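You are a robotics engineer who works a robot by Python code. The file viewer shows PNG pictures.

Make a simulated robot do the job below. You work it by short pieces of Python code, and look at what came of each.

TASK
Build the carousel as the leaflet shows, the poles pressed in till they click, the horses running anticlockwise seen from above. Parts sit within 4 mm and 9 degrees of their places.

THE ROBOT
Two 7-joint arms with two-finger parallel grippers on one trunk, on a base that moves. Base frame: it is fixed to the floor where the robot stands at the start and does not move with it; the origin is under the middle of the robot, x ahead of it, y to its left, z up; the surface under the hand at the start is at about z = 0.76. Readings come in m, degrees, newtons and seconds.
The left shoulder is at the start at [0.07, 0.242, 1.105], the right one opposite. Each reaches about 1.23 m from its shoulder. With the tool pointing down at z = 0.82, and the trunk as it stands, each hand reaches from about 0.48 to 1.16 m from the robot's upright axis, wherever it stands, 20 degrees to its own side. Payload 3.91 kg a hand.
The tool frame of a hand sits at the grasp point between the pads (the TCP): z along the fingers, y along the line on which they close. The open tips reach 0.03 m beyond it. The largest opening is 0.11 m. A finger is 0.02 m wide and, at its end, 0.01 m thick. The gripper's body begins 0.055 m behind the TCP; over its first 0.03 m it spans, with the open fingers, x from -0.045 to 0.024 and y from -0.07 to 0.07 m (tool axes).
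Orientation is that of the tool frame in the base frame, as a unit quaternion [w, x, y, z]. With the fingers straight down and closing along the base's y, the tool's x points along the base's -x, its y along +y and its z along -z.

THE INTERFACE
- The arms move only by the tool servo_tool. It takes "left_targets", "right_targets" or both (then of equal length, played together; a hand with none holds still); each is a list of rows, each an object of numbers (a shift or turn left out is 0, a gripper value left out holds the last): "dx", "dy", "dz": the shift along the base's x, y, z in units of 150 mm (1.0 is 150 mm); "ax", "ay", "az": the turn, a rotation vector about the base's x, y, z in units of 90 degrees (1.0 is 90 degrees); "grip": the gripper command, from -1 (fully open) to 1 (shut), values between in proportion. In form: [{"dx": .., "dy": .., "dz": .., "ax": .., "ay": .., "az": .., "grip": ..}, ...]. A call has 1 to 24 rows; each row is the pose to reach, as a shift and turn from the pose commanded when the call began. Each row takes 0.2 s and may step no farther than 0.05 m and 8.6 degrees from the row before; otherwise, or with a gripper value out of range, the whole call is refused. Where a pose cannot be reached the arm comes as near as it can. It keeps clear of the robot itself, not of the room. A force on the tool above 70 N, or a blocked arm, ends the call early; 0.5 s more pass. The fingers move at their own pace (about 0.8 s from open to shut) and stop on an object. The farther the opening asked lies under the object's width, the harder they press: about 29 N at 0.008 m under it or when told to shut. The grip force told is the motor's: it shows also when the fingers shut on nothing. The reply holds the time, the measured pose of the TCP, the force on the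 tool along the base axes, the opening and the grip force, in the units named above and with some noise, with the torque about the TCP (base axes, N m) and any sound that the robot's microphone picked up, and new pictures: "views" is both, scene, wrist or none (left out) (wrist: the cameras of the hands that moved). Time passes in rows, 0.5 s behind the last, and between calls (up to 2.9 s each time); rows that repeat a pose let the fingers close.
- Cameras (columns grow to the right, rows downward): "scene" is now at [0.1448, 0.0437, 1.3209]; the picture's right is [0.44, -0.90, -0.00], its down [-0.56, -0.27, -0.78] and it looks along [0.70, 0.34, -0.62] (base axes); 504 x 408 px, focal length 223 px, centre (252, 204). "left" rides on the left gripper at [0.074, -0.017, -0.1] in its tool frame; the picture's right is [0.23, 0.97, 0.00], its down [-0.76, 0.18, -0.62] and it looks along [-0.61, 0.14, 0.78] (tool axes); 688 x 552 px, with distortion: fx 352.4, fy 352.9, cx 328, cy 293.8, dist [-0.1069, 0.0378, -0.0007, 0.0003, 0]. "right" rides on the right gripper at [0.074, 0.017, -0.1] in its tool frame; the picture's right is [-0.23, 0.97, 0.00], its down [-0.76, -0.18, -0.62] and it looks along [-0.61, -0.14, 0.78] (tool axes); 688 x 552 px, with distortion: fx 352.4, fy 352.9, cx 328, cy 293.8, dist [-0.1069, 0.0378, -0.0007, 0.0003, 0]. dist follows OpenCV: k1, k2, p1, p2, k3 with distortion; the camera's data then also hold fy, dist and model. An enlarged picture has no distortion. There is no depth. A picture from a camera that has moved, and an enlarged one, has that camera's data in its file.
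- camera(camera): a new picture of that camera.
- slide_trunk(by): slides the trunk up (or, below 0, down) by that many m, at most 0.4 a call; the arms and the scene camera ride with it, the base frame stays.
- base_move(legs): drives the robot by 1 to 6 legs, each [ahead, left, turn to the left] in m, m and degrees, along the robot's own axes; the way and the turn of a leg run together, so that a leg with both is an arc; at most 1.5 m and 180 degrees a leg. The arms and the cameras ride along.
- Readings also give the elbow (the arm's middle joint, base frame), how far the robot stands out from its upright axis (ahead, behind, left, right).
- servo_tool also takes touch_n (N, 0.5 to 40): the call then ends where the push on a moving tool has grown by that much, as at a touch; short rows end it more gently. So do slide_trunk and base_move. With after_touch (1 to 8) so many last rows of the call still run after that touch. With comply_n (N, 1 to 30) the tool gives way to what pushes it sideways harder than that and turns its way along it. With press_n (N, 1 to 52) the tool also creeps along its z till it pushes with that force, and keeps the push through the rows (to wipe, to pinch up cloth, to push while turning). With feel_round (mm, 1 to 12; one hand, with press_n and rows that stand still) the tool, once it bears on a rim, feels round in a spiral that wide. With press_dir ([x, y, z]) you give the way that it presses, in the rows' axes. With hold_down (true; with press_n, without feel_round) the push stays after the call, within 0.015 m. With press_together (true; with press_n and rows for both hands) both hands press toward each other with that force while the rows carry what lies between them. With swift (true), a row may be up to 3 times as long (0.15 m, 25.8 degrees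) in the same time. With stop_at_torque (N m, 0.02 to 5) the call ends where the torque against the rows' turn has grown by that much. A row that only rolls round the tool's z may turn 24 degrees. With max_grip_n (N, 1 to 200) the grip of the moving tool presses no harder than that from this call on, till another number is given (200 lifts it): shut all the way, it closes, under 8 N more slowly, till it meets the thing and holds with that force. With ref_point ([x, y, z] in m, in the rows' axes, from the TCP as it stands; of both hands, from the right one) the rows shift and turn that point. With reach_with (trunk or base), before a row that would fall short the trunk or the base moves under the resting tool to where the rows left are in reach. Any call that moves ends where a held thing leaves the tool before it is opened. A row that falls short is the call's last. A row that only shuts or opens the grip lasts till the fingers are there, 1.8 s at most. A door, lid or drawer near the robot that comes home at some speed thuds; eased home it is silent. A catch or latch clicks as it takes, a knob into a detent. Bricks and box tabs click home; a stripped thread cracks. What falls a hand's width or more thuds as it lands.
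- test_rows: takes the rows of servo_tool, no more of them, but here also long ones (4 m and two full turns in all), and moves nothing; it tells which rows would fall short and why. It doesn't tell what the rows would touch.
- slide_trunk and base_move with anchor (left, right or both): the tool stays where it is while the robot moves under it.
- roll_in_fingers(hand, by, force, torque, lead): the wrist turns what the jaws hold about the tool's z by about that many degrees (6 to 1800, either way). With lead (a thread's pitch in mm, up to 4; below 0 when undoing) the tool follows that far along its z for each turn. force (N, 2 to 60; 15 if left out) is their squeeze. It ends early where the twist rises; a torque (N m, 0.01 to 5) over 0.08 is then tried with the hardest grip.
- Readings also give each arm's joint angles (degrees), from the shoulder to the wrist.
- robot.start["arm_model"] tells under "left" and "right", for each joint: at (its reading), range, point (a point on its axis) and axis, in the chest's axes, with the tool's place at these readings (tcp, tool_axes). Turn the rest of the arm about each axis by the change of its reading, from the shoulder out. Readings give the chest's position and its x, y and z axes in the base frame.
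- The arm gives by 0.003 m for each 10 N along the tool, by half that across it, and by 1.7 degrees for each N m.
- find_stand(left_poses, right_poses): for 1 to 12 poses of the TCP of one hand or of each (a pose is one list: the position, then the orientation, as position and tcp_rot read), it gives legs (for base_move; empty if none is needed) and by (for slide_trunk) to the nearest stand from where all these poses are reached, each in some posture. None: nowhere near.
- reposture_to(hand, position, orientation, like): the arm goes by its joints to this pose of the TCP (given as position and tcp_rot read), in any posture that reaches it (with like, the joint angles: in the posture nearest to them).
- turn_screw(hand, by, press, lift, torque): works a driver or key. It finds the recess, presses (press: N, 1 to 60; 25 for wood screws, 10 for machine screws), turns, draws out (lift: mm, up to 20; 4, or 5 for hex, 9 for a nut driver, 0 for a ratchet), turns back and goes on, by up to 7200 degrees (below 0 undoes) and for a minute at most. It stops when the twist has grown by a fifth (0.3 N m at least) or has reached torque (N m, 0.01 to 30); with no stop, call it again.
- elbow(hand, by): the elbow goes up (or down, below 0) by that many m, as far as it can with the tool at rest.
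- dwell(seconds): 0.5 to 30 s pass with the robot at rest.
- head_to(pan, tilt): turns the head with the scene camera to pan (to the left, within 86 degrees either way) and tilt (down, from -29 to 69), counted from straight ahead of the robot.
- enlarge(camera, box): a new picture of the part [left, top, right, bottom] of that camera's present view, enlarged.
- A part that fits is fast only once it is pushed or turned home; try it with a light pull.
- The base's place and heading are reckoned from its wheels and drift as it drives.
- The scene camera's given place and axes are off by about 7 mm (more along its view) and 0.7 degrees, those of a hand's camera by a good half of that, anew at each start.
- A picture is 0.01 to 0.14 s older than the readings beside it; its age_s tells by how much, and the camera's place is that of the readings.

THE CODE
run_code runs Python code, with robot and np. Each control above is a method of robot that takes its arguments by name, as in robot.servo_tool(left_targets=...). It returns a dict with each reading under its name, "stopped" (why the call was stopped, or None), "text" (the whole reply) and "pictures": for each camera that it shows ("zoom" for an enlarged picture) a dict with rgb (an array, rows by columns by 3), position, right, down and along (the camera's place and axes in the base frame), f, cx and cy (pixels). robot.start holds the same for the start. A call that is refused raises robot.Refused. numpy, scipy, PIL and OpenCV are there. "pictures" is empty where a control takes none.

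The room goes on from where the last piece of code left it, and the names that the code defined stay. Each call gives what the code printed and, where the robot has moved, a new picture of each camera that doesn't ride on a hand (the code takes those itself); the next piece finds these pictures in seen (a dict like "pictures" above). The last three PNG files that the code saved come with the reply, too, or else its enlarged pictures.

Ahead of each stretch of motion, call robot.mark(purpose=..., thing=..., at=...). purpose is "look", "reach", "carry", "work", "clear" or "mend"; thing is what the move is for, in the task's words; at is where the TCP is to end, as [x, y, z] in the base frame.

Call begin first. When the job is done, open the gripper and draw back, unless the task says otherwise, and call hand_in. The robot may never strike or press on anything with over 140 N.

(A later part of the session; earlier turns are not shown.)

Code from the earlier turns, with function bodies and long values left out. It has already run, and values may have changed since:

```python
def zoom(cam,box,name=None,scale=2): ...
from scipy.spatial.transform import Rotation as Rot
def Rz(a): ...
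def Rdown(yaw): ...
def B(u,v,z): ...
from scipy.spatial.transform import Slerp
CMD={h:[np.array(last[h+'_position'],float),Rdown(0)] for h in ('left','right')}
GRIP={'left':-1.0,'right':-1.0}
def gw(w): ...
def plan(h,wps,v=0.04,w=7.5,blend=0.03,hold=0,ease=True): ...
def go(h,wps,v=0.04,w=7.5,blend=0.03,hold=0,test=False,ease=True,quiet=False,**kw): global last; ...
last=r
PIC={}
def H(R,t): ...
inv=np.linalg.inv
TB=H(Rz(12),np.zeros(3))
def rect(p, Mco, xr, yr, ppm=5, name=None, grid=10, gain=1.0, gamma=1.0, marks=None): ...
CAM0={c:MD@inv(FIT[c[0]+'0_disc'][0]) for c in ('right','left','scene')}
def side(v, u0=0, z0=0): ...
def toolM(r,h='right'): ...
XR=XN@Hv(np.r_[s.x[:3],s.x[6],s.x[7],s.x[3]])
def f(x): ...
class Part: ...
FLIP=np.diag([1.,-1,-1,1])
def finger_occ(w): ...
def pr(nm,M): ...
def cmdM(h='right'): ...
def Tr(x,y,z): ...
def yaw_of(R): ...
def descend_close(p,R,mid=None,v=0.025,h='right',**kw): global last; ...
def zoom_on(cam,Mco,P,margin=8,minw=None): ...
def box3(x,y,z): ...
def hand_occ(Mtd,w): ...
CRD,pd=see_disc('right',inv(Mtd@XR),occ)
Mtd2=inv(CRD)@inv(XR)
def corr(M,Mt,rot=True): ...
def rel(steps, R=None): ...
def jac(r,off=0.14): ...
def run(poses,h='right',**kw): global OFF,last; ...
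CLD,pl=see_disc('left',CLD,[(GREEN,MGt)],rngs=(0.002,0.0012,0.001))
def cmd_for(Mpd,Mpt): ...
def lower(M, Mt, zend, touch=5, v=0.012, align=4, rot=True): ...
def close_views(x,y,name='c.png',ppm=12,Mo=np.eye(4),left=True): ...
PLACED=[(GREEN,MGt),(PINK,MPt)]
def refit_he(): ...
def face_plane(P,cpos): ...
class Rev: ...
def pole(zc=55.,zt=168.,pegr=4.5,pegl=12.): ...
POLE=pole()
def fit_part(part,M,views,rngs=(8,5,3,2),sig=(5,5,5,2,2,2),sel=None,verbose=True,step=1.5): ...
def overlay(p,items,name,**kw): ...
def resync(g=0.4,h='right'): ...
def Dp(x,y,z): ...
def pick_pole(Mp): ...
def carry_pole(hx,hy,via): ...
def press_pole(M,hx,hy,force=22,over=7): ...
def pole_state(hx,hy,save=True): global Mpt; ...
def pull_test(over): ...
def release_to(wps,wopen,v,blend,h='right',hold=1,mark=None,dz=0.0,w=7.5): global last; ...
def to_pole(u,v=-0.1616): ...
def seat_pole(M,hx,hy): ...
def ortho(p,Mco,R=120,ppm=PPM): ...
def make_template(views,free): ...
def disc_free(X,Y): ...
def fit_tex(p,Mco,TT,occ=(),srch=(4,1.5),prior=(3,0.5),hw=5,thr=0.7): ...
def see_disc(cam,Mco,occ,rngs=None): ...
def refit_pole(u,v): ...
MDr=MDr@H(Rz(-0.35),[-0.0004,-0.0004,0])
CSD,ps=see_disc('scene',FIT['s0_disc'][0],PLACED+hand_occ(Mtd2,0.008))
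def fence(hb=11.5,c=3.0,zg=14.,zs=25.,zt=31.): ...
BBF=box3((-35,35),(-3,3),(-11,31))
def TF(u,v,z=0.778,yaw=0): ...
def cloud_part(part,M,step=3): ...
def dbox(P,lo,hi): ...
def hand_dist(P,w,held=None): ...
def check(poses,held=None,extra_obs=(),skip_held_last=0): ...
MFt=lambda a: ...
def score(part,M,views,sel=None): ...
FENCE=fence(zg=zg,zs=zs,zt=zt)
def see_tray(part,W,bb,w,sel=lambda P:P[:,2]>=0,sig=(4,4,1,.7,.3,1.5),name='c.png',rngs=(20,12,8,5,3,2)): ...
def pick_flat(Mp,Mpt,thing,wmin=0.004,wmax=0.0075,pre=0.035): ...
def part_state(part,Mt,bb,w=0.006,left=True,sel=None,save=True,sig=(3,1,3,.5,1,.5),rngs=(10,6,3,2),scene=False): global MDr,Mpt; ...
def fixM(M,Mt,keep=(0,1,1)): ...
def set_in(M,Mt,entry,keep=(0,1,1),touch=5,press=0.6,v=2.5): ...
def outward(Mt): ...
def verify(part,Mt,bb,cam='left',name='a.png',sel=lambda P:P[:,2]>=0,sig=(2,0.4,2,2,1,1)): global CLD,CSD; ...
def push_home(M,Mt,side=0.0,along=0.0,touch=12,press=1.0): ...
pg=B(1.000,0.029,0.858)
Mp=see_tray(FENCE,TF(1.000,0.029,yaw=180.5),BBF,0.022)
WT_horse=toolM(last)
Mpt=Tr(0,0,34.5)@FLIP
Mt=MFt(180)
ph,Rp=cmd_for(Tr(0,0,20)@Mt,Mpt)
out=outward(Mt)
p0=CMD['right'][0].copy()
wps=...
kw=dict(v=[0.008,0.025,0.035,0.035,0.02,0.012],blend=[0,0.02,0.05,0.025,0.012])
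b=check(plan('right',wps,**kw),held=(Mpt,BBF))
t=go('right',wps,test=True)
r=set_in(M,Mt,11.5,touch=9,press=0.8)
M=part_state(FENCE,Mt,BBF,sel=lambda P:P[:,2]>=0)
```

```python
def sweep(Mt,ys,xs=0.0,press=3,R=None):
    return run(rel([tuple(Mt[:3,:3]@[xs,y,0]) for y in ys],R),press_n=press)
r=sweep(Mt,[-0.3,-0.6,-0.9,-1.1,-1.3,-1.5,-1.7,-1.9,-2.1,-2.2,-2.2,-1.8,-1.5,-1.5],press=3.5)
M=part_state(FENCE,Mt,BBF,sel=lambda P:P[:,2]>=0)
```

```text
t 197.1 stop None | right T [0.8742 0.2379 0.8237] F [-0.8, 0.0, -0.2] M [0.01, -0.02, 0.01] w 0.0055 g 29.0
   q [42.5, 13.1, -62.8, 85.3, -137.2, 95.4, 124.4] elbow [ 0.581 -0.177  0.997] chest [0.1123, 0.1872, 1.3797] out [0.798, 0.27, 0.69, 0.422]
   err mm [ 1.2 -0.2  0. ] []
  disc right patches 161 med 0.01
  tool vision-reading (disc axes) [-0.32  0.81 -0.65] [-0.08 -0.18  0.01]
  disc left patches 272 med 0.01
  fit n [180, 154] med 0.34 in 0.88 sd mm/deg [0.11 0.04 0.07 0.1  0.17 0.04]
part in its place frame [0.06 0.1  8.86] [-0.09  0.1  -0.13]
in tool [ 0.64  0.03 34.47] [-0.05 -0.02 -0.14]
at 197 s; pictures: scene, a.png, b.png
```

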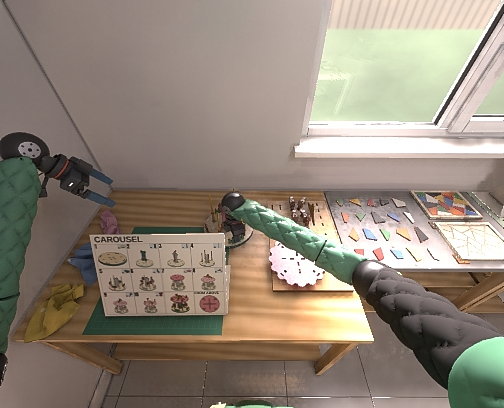

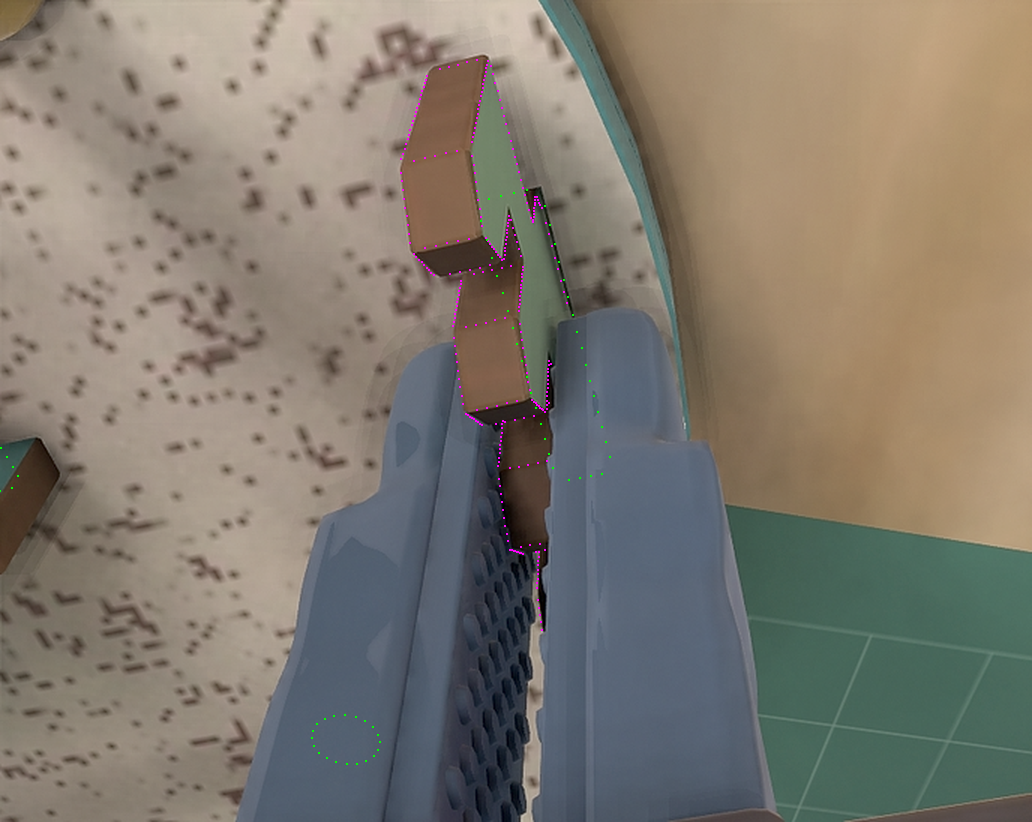

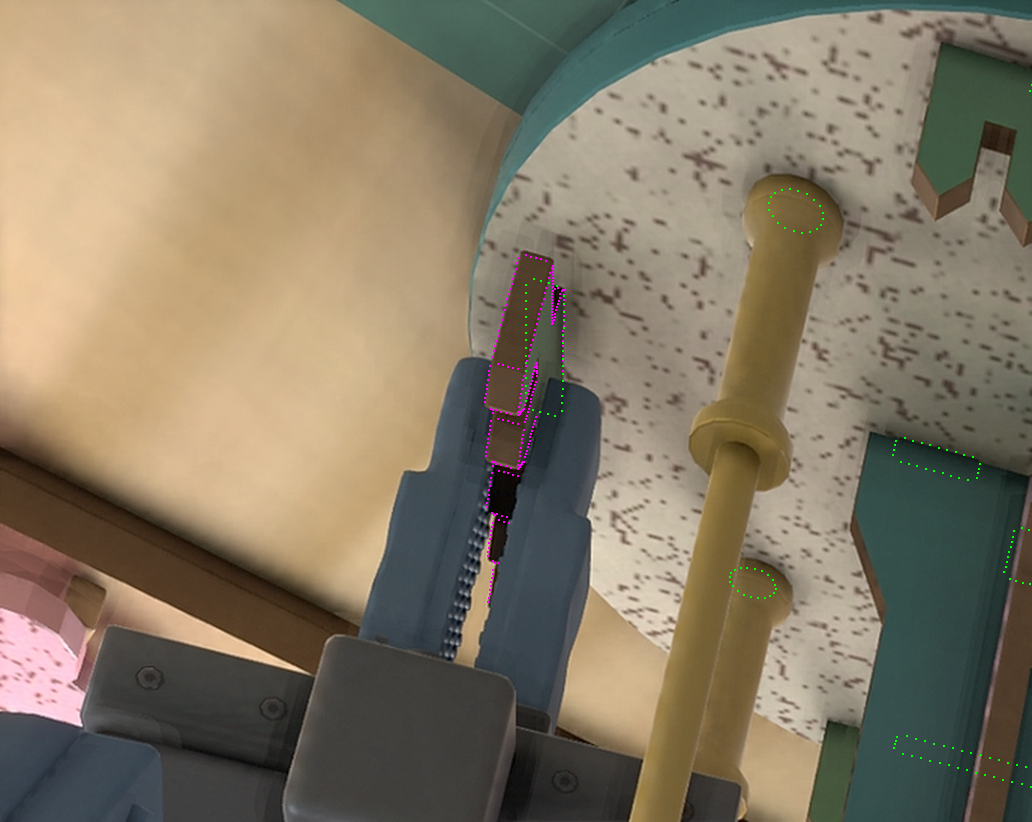

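```python
r=push_home(M,Mt,side=0,press=0.6)
M=part_state(FENCE,Mt,BBF,sel=lambda P:P[:,2]>=0,save=False)
Mh=side(-0.0274+0.008,0.9927,0.800)
rect(PIC['l0_tray'],inv(CAM0['left'])@Mh,(-50,50),(-25,58),11,'a.png',grid=5,gamma=0.6)
```

```text
t 198.4 stop None | right T [0.874  0.2379 0.8158] F [-1.3, -0.7, 4.8] M [0.06, 0.06, 0.0] w 0.0055 g 29.5
   q [42.2, 13.0, -62.9, 84.6, -137.4, 94.6, 124.0] elbow [ 0.579 -0.174  0.991] chest [0.1105, 0.1876, 1.3789] out [0.798, 0.27, 0.69, 0.422]
   err mm [ 1.  -0.3  1.6] []
  disc right patches 145 med 0.01
  tool vision-reading (disc axes) [ 0.03  0.47 -0.55] [-0.01 -0.07 -0.07]
  disc left patches 268 med 0.01
  fit n [185, 153] med 0.36 in 0.87 sd mm/deg [0.12 0.05 0.07 0.11 0.19 0.05]
part in its place frame [-0.05  0.28  0.93] [ 0.02  0.39 -0.14]
in tool [ 0.56 -0.02 34.49] [-0.03 -0.14 -0.1 ]
at 198 s; pictures: scene, a.png
```

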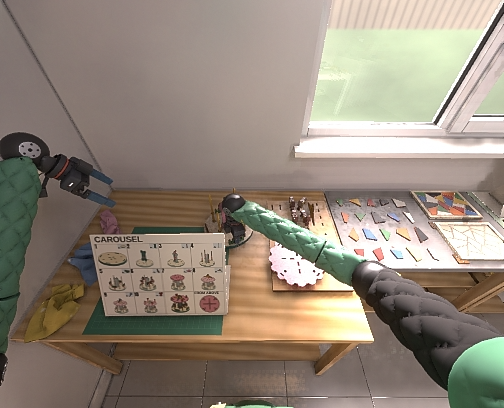

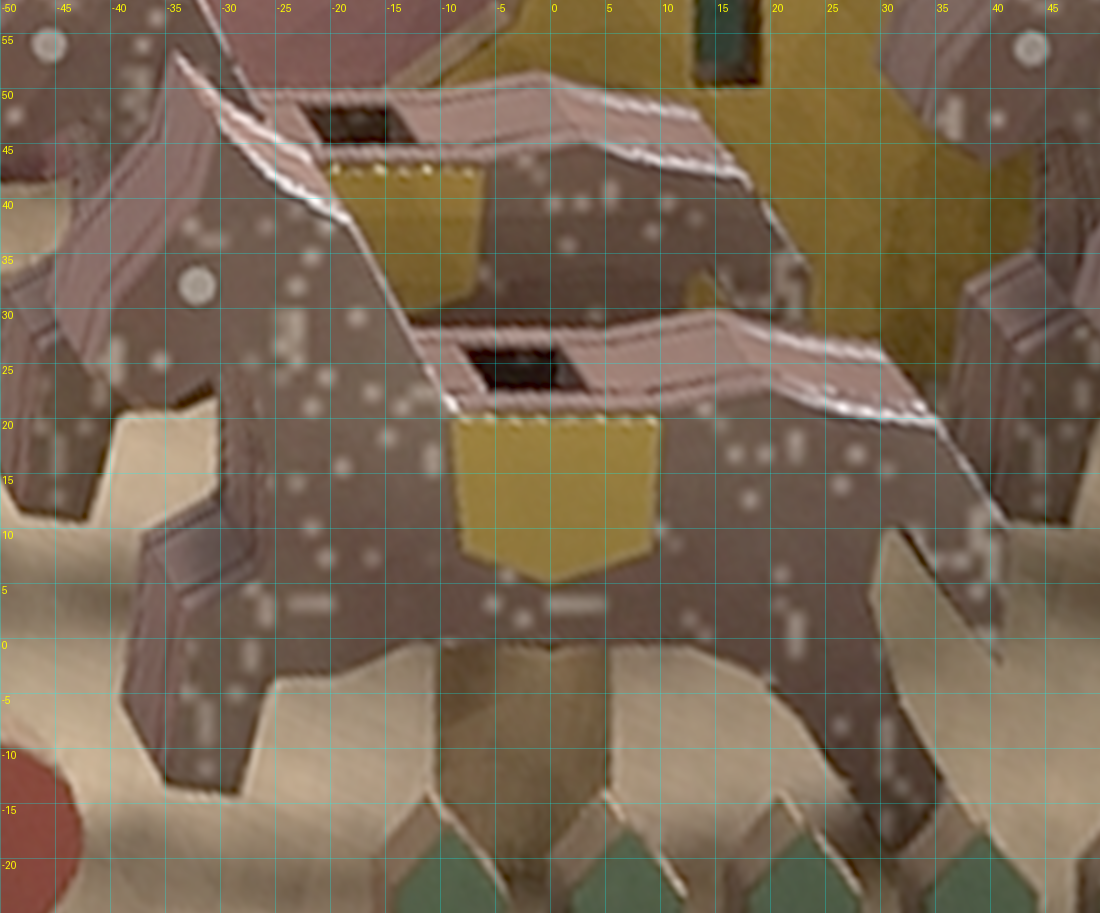

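```python
ho_=[(-12,-0.5),(12,-0.5),(19,-3.5),(23,-8),(30,-20),(35.5,-14),(32,-6),(29,3),(30.5,10.5),(32.5,9.5),(41,-2),(41.5,10),(35,19),(27,20),(19,22),(9,20.5),(-8.5,20.5),(-18,37.5),(-26,41.5),(-30,46.5),(-31,41),(-41.5,26),(-39,22),(-34,21),(-28,25),(-26.5,15),(-26.5,7),(-33,3.5),(-35,-13),(-28.5,-14.3),(-25,-4),(-19,-3.3)]
class Horse(Part):
    def samples(s,step=1.5):
        P,D=Part.samples(s,step); P=list(P*1000); D=list(D)
        for t in np.linspace(-4,4,9):
            for sg in (1,-1): P+=[(t,5*sg,21.05),(5*sg,t,21.05)]; D+=[(1,0,0),(0,1,0)]
        sd=[(9,20),(8.5,8.5),(0,5.5),(-8.5,8.5),(-9,20)]
        for a,b in zip(sd[:-1],sd[1:]):
            a=np.array(a);b=np.array(b); d=(b-a)/np.linalg.norm(b-a)
            for t in np.linspace(.12,.88,8):
                for y in (8.2,-8.2): x=a+(b-a)*t; P.append((x[0],y,x[1])); D.append((d[0],0,d[1]))
        return np.array(P)/1000,np.array(D,float)
HORSE=Horse([(-(x-0.5),z+0.5) for x,z in ho_],16); BBH=box3((-42,42),(-8,8),(-20,47))
Cw=inv(WT_horse@XR); HP={}
for nm,(u,v,yw) in dict(FL=(0.9955,-0.0265,0.5),FR=(0.9955,-0.0762,20)).items():
    best=None
    for dy in (-4,0,4):
        W=fit_part(HORSE,TF(u,v,0.800,yw+dy),[(PIC['horse_r'],Cw,[])],rngs=(20,14,10,6,3,2),sig=(3,3,1,.5,.5,5),verbose=False); s_=score(HORSE,W,[(PIC['horse_r'],Cw,[])])
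        if best is None or s_<best[0]: best=(s_,W)
    HP[nm]=best[1]; pr(nm+' %.2f'%best[0],inv(TB)@best[1]@H(Rz(180),[0,0,0]))
overlay(PIC['horse_r'],[(HORSE,Cw@W) for W in HP.values()],'a.png')
```

```text
FL 0.67 [995.87 -26.57 799.55] [-0.17 -0.18  0.63]
FR 0.80 [996.95 -75.8  799.77] [-0.08 -0.28 13.07]
at 198 s; pictures: a.png
```

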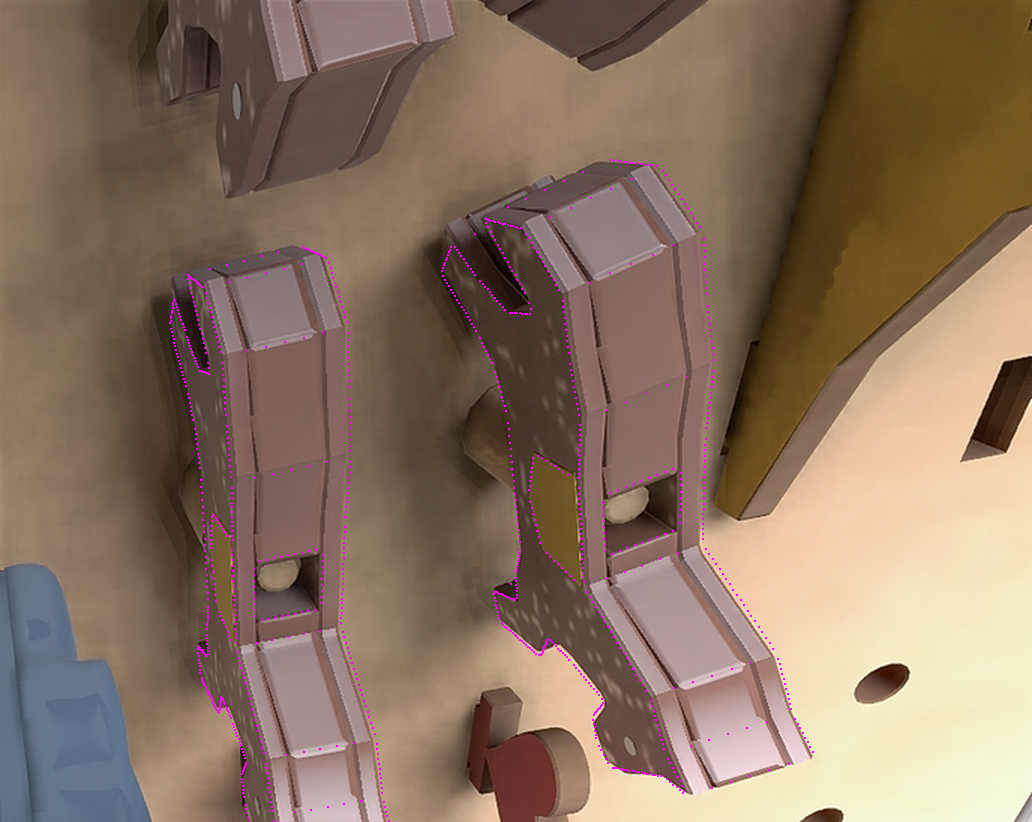

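```python
MT_=Tr(28,0,55)@FLIP@H(Rz(180),[0,0,0]); MH_=Tr(-28,0,55)@FLIP
def pregrasp(W,Mpt,up):
    G=W@inv(Mpt); R=Rdown(yaw_of(G[:3,:3])); return W[:3,3]-R@Mpt[:3,3]+[0,0,up],R
pg,Rg=pregrasp(HP['FL'],MT_,0.04)
p0,R0_=CMD['right']; p0=p0.copy(); out=outward(Mt)
wps=[(p0+[0,0,0.034],None),(p0+[0,0,0.06]+0.003*out,None),(np.r_[(p0+0.04*out)[:2],0.895],None),(B(0.87,0.11,0.915),Rz(15)@R0_,0.03),(pg+[0,0,0.02],Rg),(pg,None)]
kw=dict(v=[0.02,0.025,0.03,0.04,0.04,0.02],blend=[0,0.012,0.03,0.05,0.018])
GRIP['right']=gw(0.022); b=check(plan('right',wps,**kw)); t=go('right',wps,test=True); GRIP['right']=1.0; assert min(x[0] for x in b.values())>6 and 'every row' in t
robot.mark(purpose='clear',thing='fence',at=(p0+[0,0,0.07]+0.04*out).tolist())
release_to(wps,0.022,dz=0,mark=dict(purpose='reach',thing='horse',at=(pg-[0,0,0.04]).tolist()),**kw)
PLACED.append((FENCE,Mt))
Mp=see_tray(HORSE,HP['FL'],BBH,0.03,sel=None,sig=(3,3,1,.5,.5,3),rngs=(16,10,6,3,2))
verify(FENCE,Mt,BBF,cam='scene')
```

```text
clearance mm (row): {'finger': (np.float64(38.4), 0), 'body': (np.float64(8.4), 1), 'back': (np.float64(18.3), 0), 'flange': (np.float64(26.4), 0), 'wrist': (np.float64(43.6), 0), 'cam': (np.float64(38.9), 0)}
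14 rows: every row is in reach
opened 0.0226 [-0.5, -0.5, 0.4] None []
t 203.1 stop None | right T [ 0.9694 -0.0257  0.8947] F [-0.9, -0.1, -0.4] M [-0.01, 0.01, -0.01] w 0.0307 g 0.2
   q [55.3, 35.0, -68.9, 86.6, -118.1, 87.7, 46.0] elbow [ 0.597 -0.365  1.126] chest [0.113, 0.1857, 1.3787] out [0.933, 0.27, 0.689, 0.619]
   err mm [1.3 1.5 0.2] deg [-0.13  0.1   0.23]
   >> ["right joints allow a turn about the tool's z of: [150.0, -220.0]"]
  fit n [326] med 0.68 in 0.6 sd mm/deg [0.12 0.04 0.28 0.12 0.22 0.07]
in tool [25.94  1.2  95.46] [  -0.56    1.27 -177.86]
in table [995.19 -26.71 799.18] [ 0.72 -0.23 -1.28]
  disc scene patches 250 med 0.02
  fit n [374] med 0.26 in 0.91 sd mm/deg [0.15 0.19 0.37 0.48 0.31 0.28]
placed [0.35 0.01 0.13] [-0.7  -0.12  0.  ]
at 203 s; pictures: scene, c.png, a.png
```

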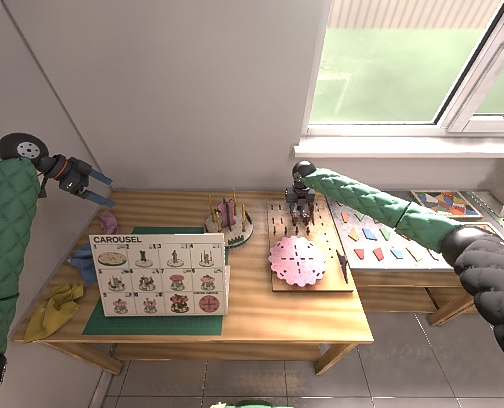

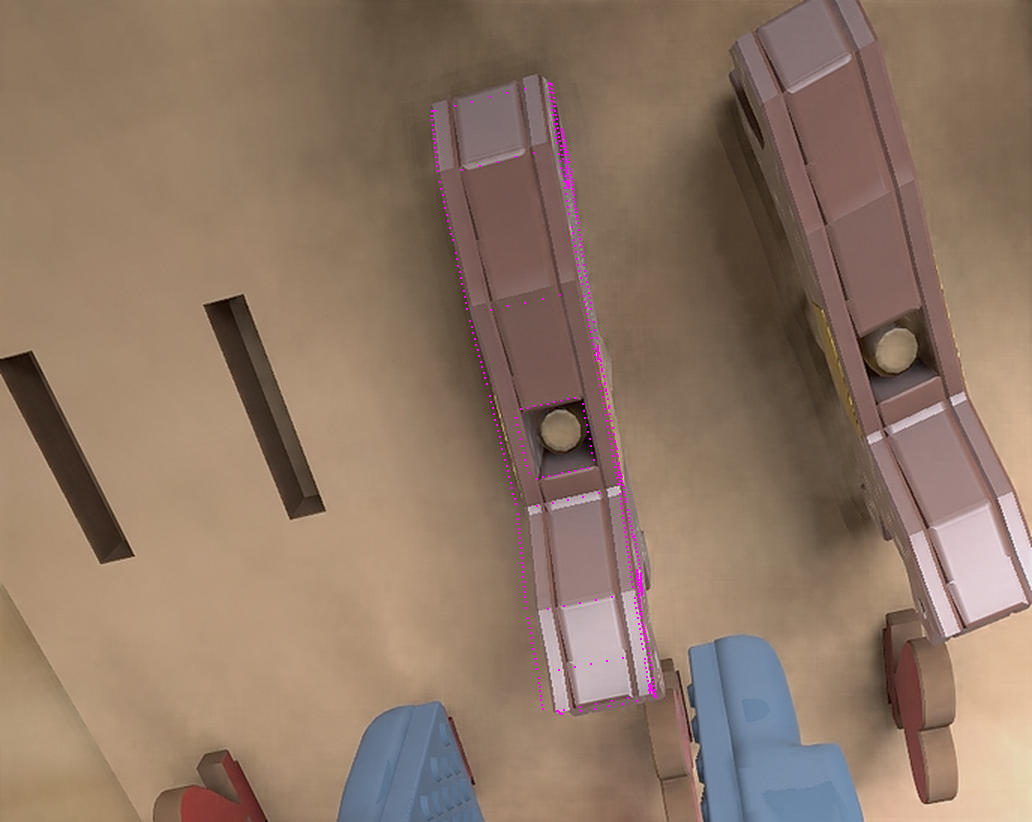

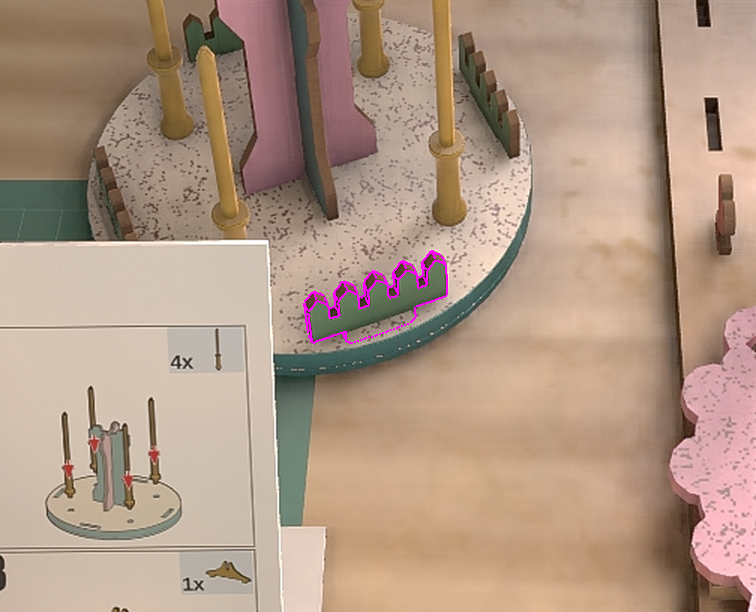

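```python
class Horse(Part):
    def samples(s,step=1.5):
        P,D=Part.samples(s,step); P=list(P*1000); D=list(D); hh=s.hh
        for t in np.linspace(-3.8,3.8,12):
            for sg in (1,-1): P+=[(t,hh*sg,21.05),(hh*sg,t,21.05)]; D+=[(1,0,0),(0,1,0)]
        for a,b in [((-34,19.55),(-19,22.55)),((-18,22.5),(-9,21.1)),((10,22.9),(18,37.2)),((19.5,38.6),(26,41.9))]:
            a=np.array(a);b=np.array(b); d=(b-a)/np.linalg.norm(b-a)
            for t in np.linspace(.05,.95,8):
                for y in (hh,-hh): x=a+(b-a)*t; P.append((x[0],y,x[1]+0.1)); D.append((d[0],0,d[1]))
        sd=[(9,20),(8.5,8.5),(0,5.5),(-8.5,8.5),(-9,20)]
        for a,b in zip(sd[:-1],sd[1:]):
            a=np.array(a);b=np.array(b); d=(b-a)/np.linalg.norm(b-a)
            for t in np.linspace(.12,.88,8):
                for y in (s.y1+.2,s.y0-.2): x=a+(b-a)*t; P.append((x[0],y,x[1])); D.append((d[0],0,d[1]))
        return np.array(P)/1000,np.array(D,float)
def horse(t,hh): h=Horse([(-(x-0.5),z+0.5) for x,z in ho_],t); h.hh=hh; return h
def multi_fit(part,M0,views,dys=(-2,-1,0,1,2),dxs=(-1.5,0,1.5),dyaws=(0,),sig=(2,2,1,.3,.5,1.5),rngs=(5,3,2),sel=None):
    c=[(score(part,M0@H(Rz(a),[dx/1000,dy/1000,0]),views,sel),dx,dy,a) for dx in dxs for dy in dys for a in dyaws]; c.sort(); best=None
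    for _,dx,dy,a in c[:4]:
        M=fit_part(part,M0@H(Rz(a),[dx/1000,dy/1000,0]),views,rngs=rngs,sig=sig,verbose=False,sel=sel); s_=score(part,M,views,sel)
        if best is None or s_<best[0]: best=(s_,M)
    return best
occ=[(o,np.eye(4)) for o in finger_occ(0.03)]; M0=inv(toolM(last))@HP['FL']; pa=zoom_on('right',inv(XR)@M0,BBH,10); vw=[(pa,inv(XR),occ)]
res=[]
for t,hh in [(15,4.5),(15.2,4.6),(15.4,4.7),(15.6,4.8),(16,5)]:
    s_,Mx=multi_fit(horse(t,hh),M0,vw,dys=np.arange(-2,2.1,0.5)); res.append((s_,t,hh,Mx)); print(round(s_,3),t,hh,(Mx[:3,3]*1000).round(2),round(yaw_of((toolM(last)@Mx@FLIP)[:3,:3])-12,2))
_,t,hh,Mp=min(res,key=lambda x:x[0]); HORSE=horse(t,hh); overlay(pa,[(HORSE,inv(XR)@Mp)],'a.png')
```

```text
0.538 15 4.5 [26.61  2.38 95.14] 0.49
0.584 15.2 4.6 [26.58  2.27 95.59] 0.5
0.583 15.4 4.7 [26.62  2.16 95.36] 0.52
0.572 15.6 4.8 [26.56  2.06 95.78] 0.47
0.681 16 5 [26.58  1.87 95.66] 0.49
at 203 s; pictures: a.png
```

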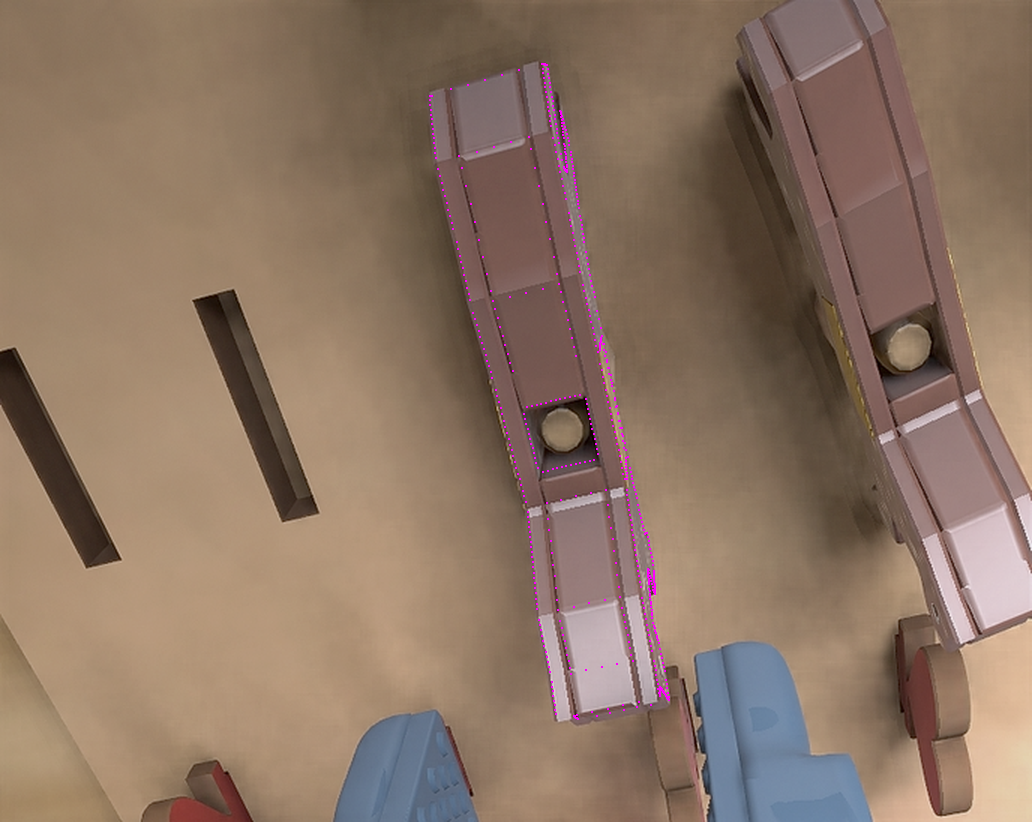

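```python
def pick_horse(Mp,Mpt_):
    W=cmdM()@Mp@inv(Mpt_); R=Rdown(yaw_of(W[:3,:3])); p=(cmdM()@Mp)[:3,3]-R@Mpt_[:3,3]
    c=CMD['right'][0]; p[:2]=p[:2]-0.2*np.clip(p[:2]-c[:2],-0.002,0.002)
    robot.mark(purpose='reach',thing='horse',at=p.tolist())
    r=descend_close(p,R,mid=p+[0,0,0.03],v=0.016); assert r['stopped'] is None and 0.012<r['right_width']<0.017
MHt=lambda a:H(Rz(a+90),Rz(a)@[0.078,0,0]+[0,0,0.055])
def carry_horse(a,mid_yaw=None):
    global Mt
    Mt=MHt(a); ph,Rp=cmd_for(Tr(0,0,119)@Mt,Mpt); p0,R0_=CMD['right']; p0=p0.copy()
    d=ph-p0; d[2]=0
    Rm=Slerp([0,1],Rot.from_matrix([R0_,Rp]))(0.3).as_matrix()
    wps=[(p0+[0,0,0.026],None),(p0+[0,0,0.075],None),(np.r_[(p0+0.3*d)[:2],1.04],Rm),(ph+[0,0,0.04],Rp),(ph,Rp)]
    kw=dict(v=[0.008,0.025,0.04,0.04,0.018],blend=[0,0.025,0.06,0.025])
    b=check(plan('right',wps,**kw),held=(Mpt,BBH),skip_held_last=3); t=go('right',wps,test=True); assert min(x[0] for x in b.values())>6 and 'every row' in t
    robot.mark(purpose='carry',thing='horse',at=(ph-[0,0,0.119]).tolist())
    r=go('right',wps,hold=1,**kw); assert r['stopped'] is None; resync()
def horse_state(save=True,left=True,scene=False):
    global Mpt,MDr,CRD,CLD,Mtd2,CSD
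    Mtd=inv(MDr)@toolM(last); occ=PLACED+[(HORSE,Mtd@Mpt)]+hand_occ(Mtd,0.015)
    CRD,_=see_disc('right',inv(Mtd@XR),occ); Mtd2=inv(CRD)@inv(XR); pr('  tool vision-reading',H(Mtd2[:3,:3]@Mtd[:3,:3].T,Mtd2[:3,3]-Mtd[:3,3]))
    M=Mtd2@Mpt; ho=hand_occ(Mtd2,0.015)+PLACED; views=[(zoom_on('right',CRD@M,BBH,4),CRD,ho)]
    if left: CLD,_=see_disc('left',CLD,ho+[(HORSE,M)]); views.append((zoom_on('left',CLD@M,BBH,4),CLD,ho))
    if scene: CSD,_=see_disc('scene',CSD,ho+[(HORSE,M)]); views.append((zoom_on('scene',CSD@M,BBH,4),CSD,ho))
    s_,M=multi_fit(HORSE,M,views,dys=(-0.5,0,0.5),dxs=(-2,-1,0,1,2),sig=(2,0.5,2,.3,1,.3)); Mpt=inv(Mtd2)@M
    pr('horse in its place frame (score %.2f)'%s_,inv(Mt)@M); print('  in tool',(Mpt[:3,3]*1000).round(2),'pitch',np.degrees(Mpt[0,2]).round(2))
    if save:
        for (p,C,o),n in zip(views,'abc'): overlay(p,[(HORSE,C@M),(POLE,C@Mt@Tr(0,0,-55))],n+'.png',scale=1.5 if p['rgb'].shape[1]>600 else 2,occ=[(q,C@m) for q,m in hand_occ(Mtd2,0.015)])
    return M
Mpt=MT_.copy()
pick_horse(Mp,Mpt)
carry_horse(135)
M=horse_state()
```

```text
t 205.0 stop None | right T [ 0.9679 -0.0293  0.8547] F [0.1, 2.4, 0.8] M [0.13, 0.02, 0.11] w 0.0148 g 29.2
   q [53.4, 34.4, -69.6, 84.1, -119.3, 84.9, 45.2] elbow [ 0.591 -0.364  1.115] chest [0.1128, 0.1861, 1.3787] out [0.931, 0.27, 0.689, 0.614]
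   err mm [ 0.5 -1.   0.2] ["right joints allow a turn about the tool's z of: [150.0, -220.0]"]
  clearance mm (row): {'finger': (np.float64(36.2), 18), 'body': (np.float64(109.1), 18), 'back': (np.float64(134.2), 18), 'flange': (np.float64(152.3), 18), 'wrist': (np.float64(186.8), 18), 'cam': (np.float64(151.8), 18), 'held': (np.float64(21.5), 12)}
14 rows: every row is in reach
t 209.3 stop None | right T [0.8823 0.2804 1.0083] F [0.0, 0.2, 0.2] M [-0.01, 0.01, -0.01] w 0.0147 g 29.1
   q [66.5, 15.2, -78.4, 92.0, -113.0, 95.2, 4.1] elbow [ 0.697 -0.192  1.172] chest [0.1125, 0.1884, 1.3786] out [0.812, 0.27, 0.69, 0.426]
   err mm [ 0.1  0.2 -0.7] deg [-0.16  0.02  0.29]
   >> ["right joints allow a turn about the tool's z of: [180.0, -180.0]"]
  disc right patches 206 med 0.02
  tool vision-reading [-0.11 -1.5   0.62] [ 0.17 -0.03 -0.06]
  disc left patches 283 med 0.01
horse in its place frame (score 0.85) [ -0.3    0.41 119.62] [-0.11  0.7   0.72]
  in tool [29.24 -0.44 54.33] pitch -0.73
at 209 s; pictures: scene, a.png, b.png
```

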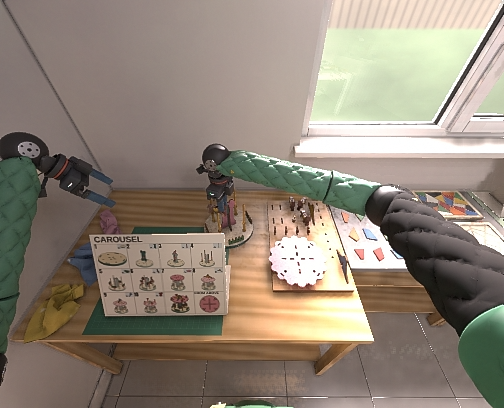

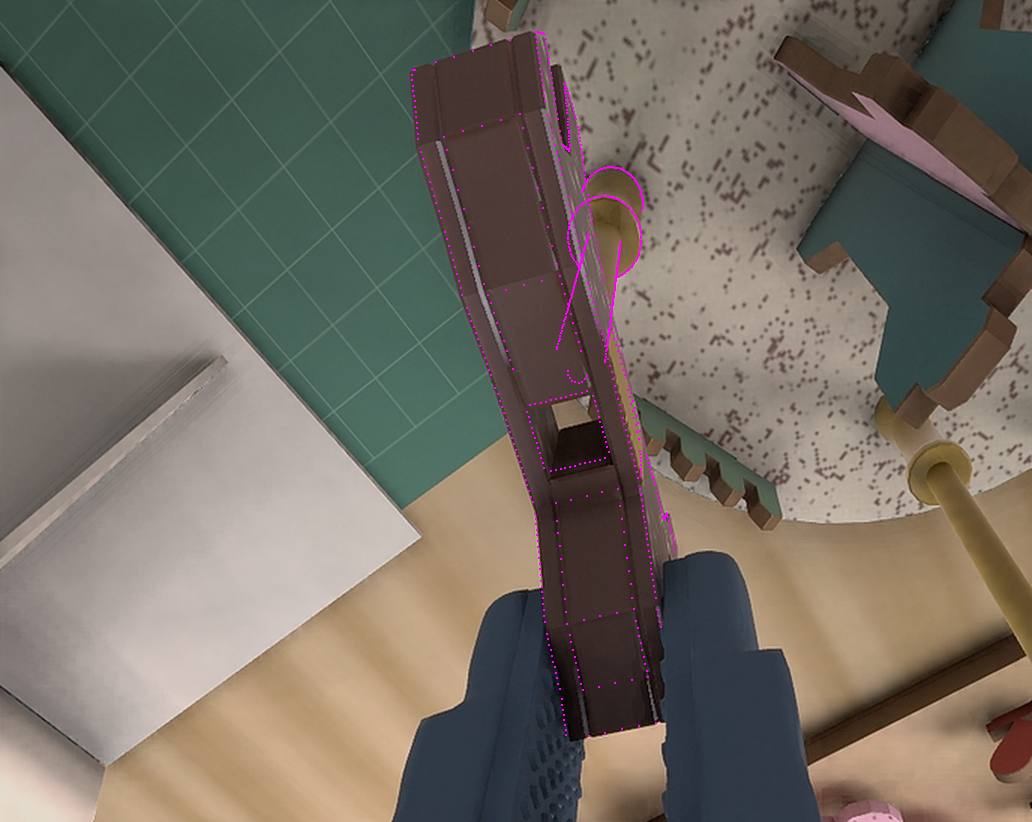

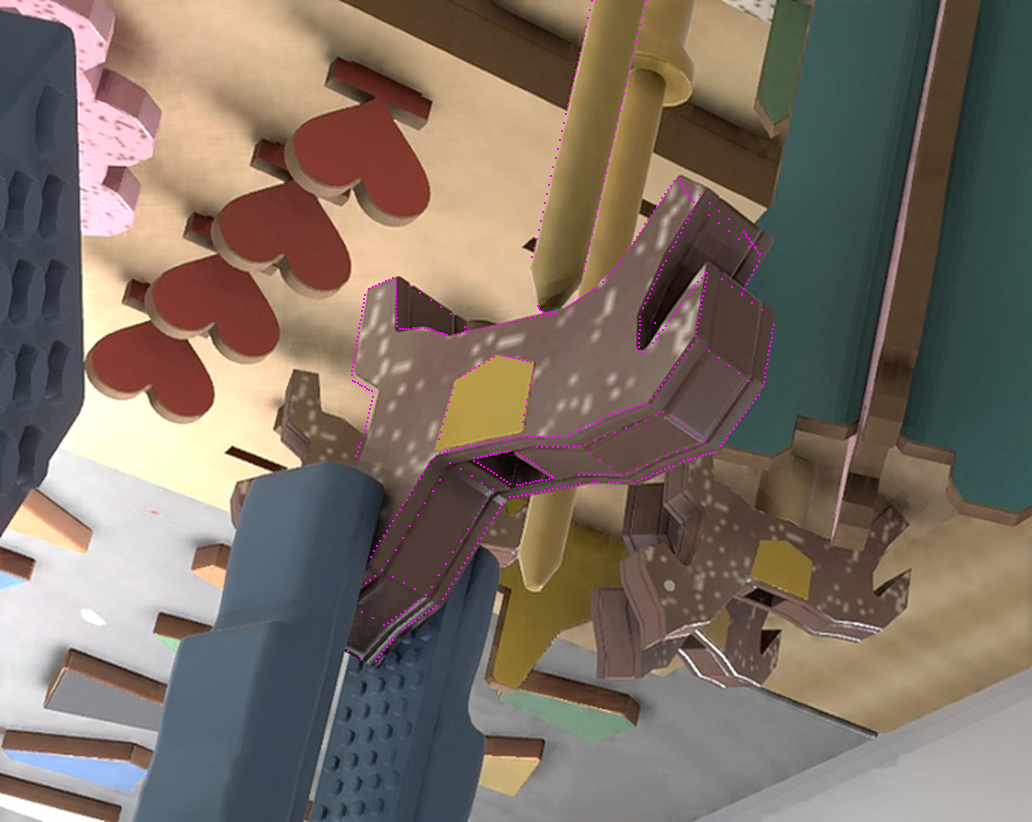

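```python
import inspect
M=horse_state(scene=True)
print(CMD, last['right_position'])
```

```text
  disc right patches 208 med 0.02
  tool vision-reading [-0.1  -1.51  0.62] [ 0.17 -0.02 -0.06]
  disc left patches 283 med 0.01
  disc scene patches 248 med 0.02
horse in its place frame (score 0.74) [  0.01   0.54 119.62] [-0.07  1.09  1.02]
  in tool [28.93 -0.32 54.34] pitch -1.12
{'left': [array([0.6647, 0.7824, 1.1334]), array([[-0.543 ,  0.7631,  0.3505],
       [ 0.6397,  0.6463, -0.416 ],
       [-0.544 , -0.0017, -0.8391]])], 'right': [array([0.8046, 0.4576, 1.0087]), array([[ 0.153 ,  0.9882,  0.0002],
       [ 0.9882, -0.153 , -0.    ],
       [ 0.    ,  0.0002, -1.    ]])]} [0.8047, 0.4577, 1.0083]
at 209 s; pictures: a.png, b.png, c.png
```

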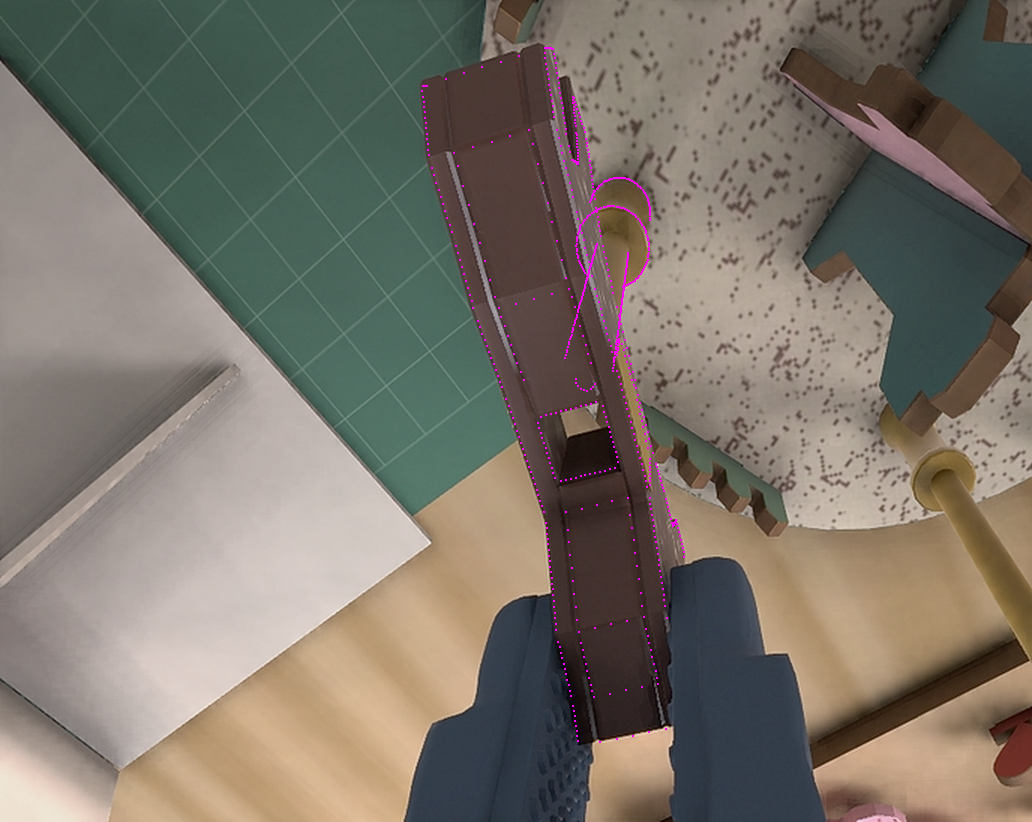

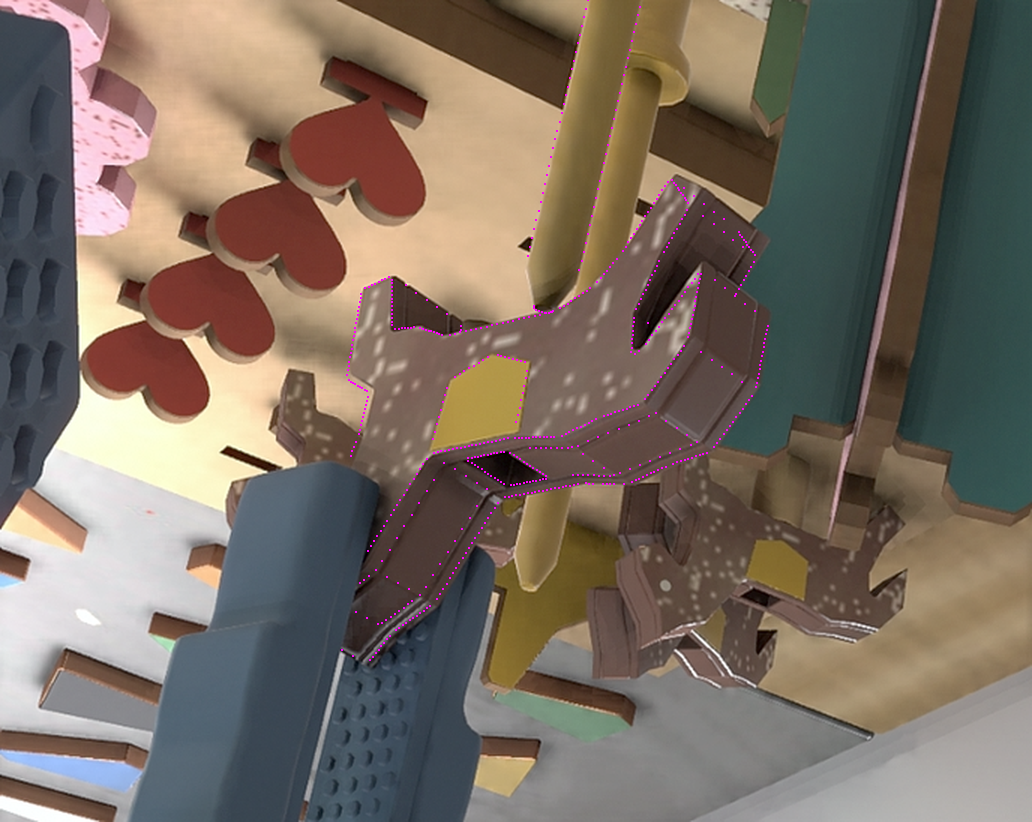

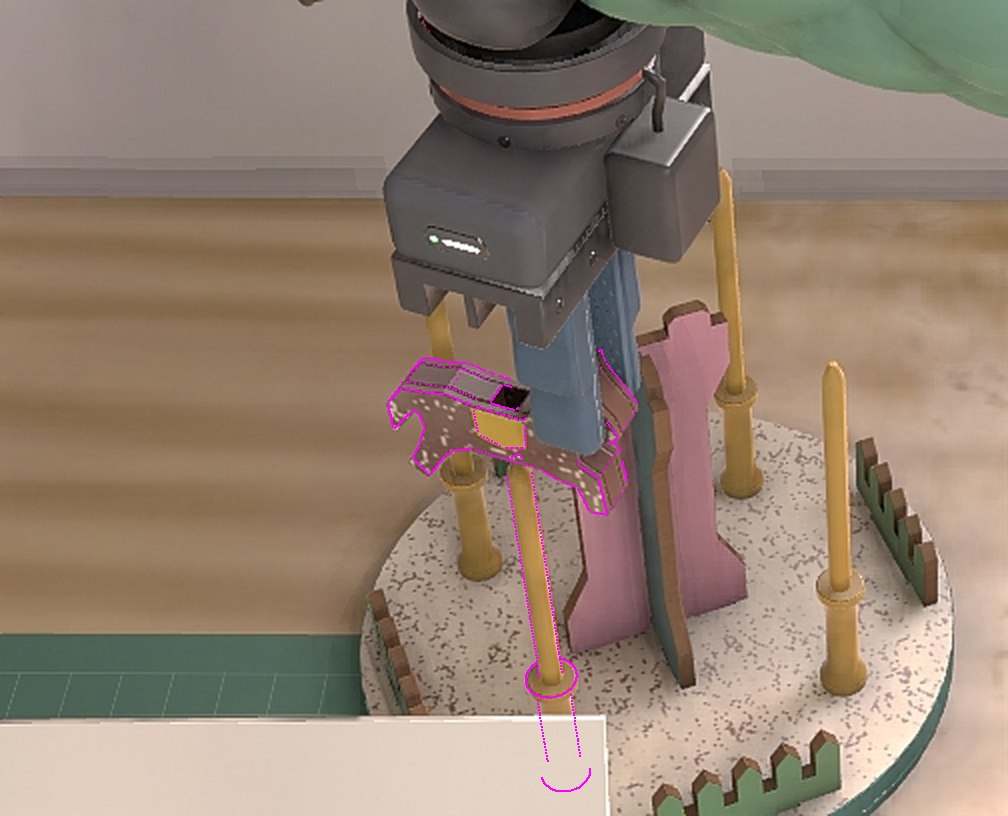

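```python
p,R=corr(M,Mt,False)
robot.mark(purpose='carry',thing='horse',at=p.tolist())
r=lower(M,Mt,1.5,touch=7,v=0.012,rot=False)
M=horse_state(scene=True)
```

```text
t 214.7 stop None | right T [0.8814 0.2797 0.8903] F [0.7, 0.4, 0.1] M [-0.03, 0.01, -0.01] w 0.0147 g 29.2
   q [61.1, 14.2, -82.8, 86.1, -118.2, 87.5, 2.4] elbow [ 0.674 -0.183  1.126] chest [0.1123, 0.1884, 1.3786] out [0.812, 0.27, 0.69, 0.417]
   err mm [ 0.4 -1.  -0.3] []
  disc right patches 143 med 0.01
  tool vision-reading [-0.15 -0.29  0.56] [ 0.02 -0.08  0.07]
  disc left patches 230 med 0.01
  disc scene patches 172 med 0.02
horse in its place frame (score 0.77) [-0.09 -0.58  1.5 ] [-0.05  0.94 -0.06]
  in tool [29.26 -0.48 54.35] pitch -1.04
at 215 s; pictures: scene, a.png, b.png, c.png
```

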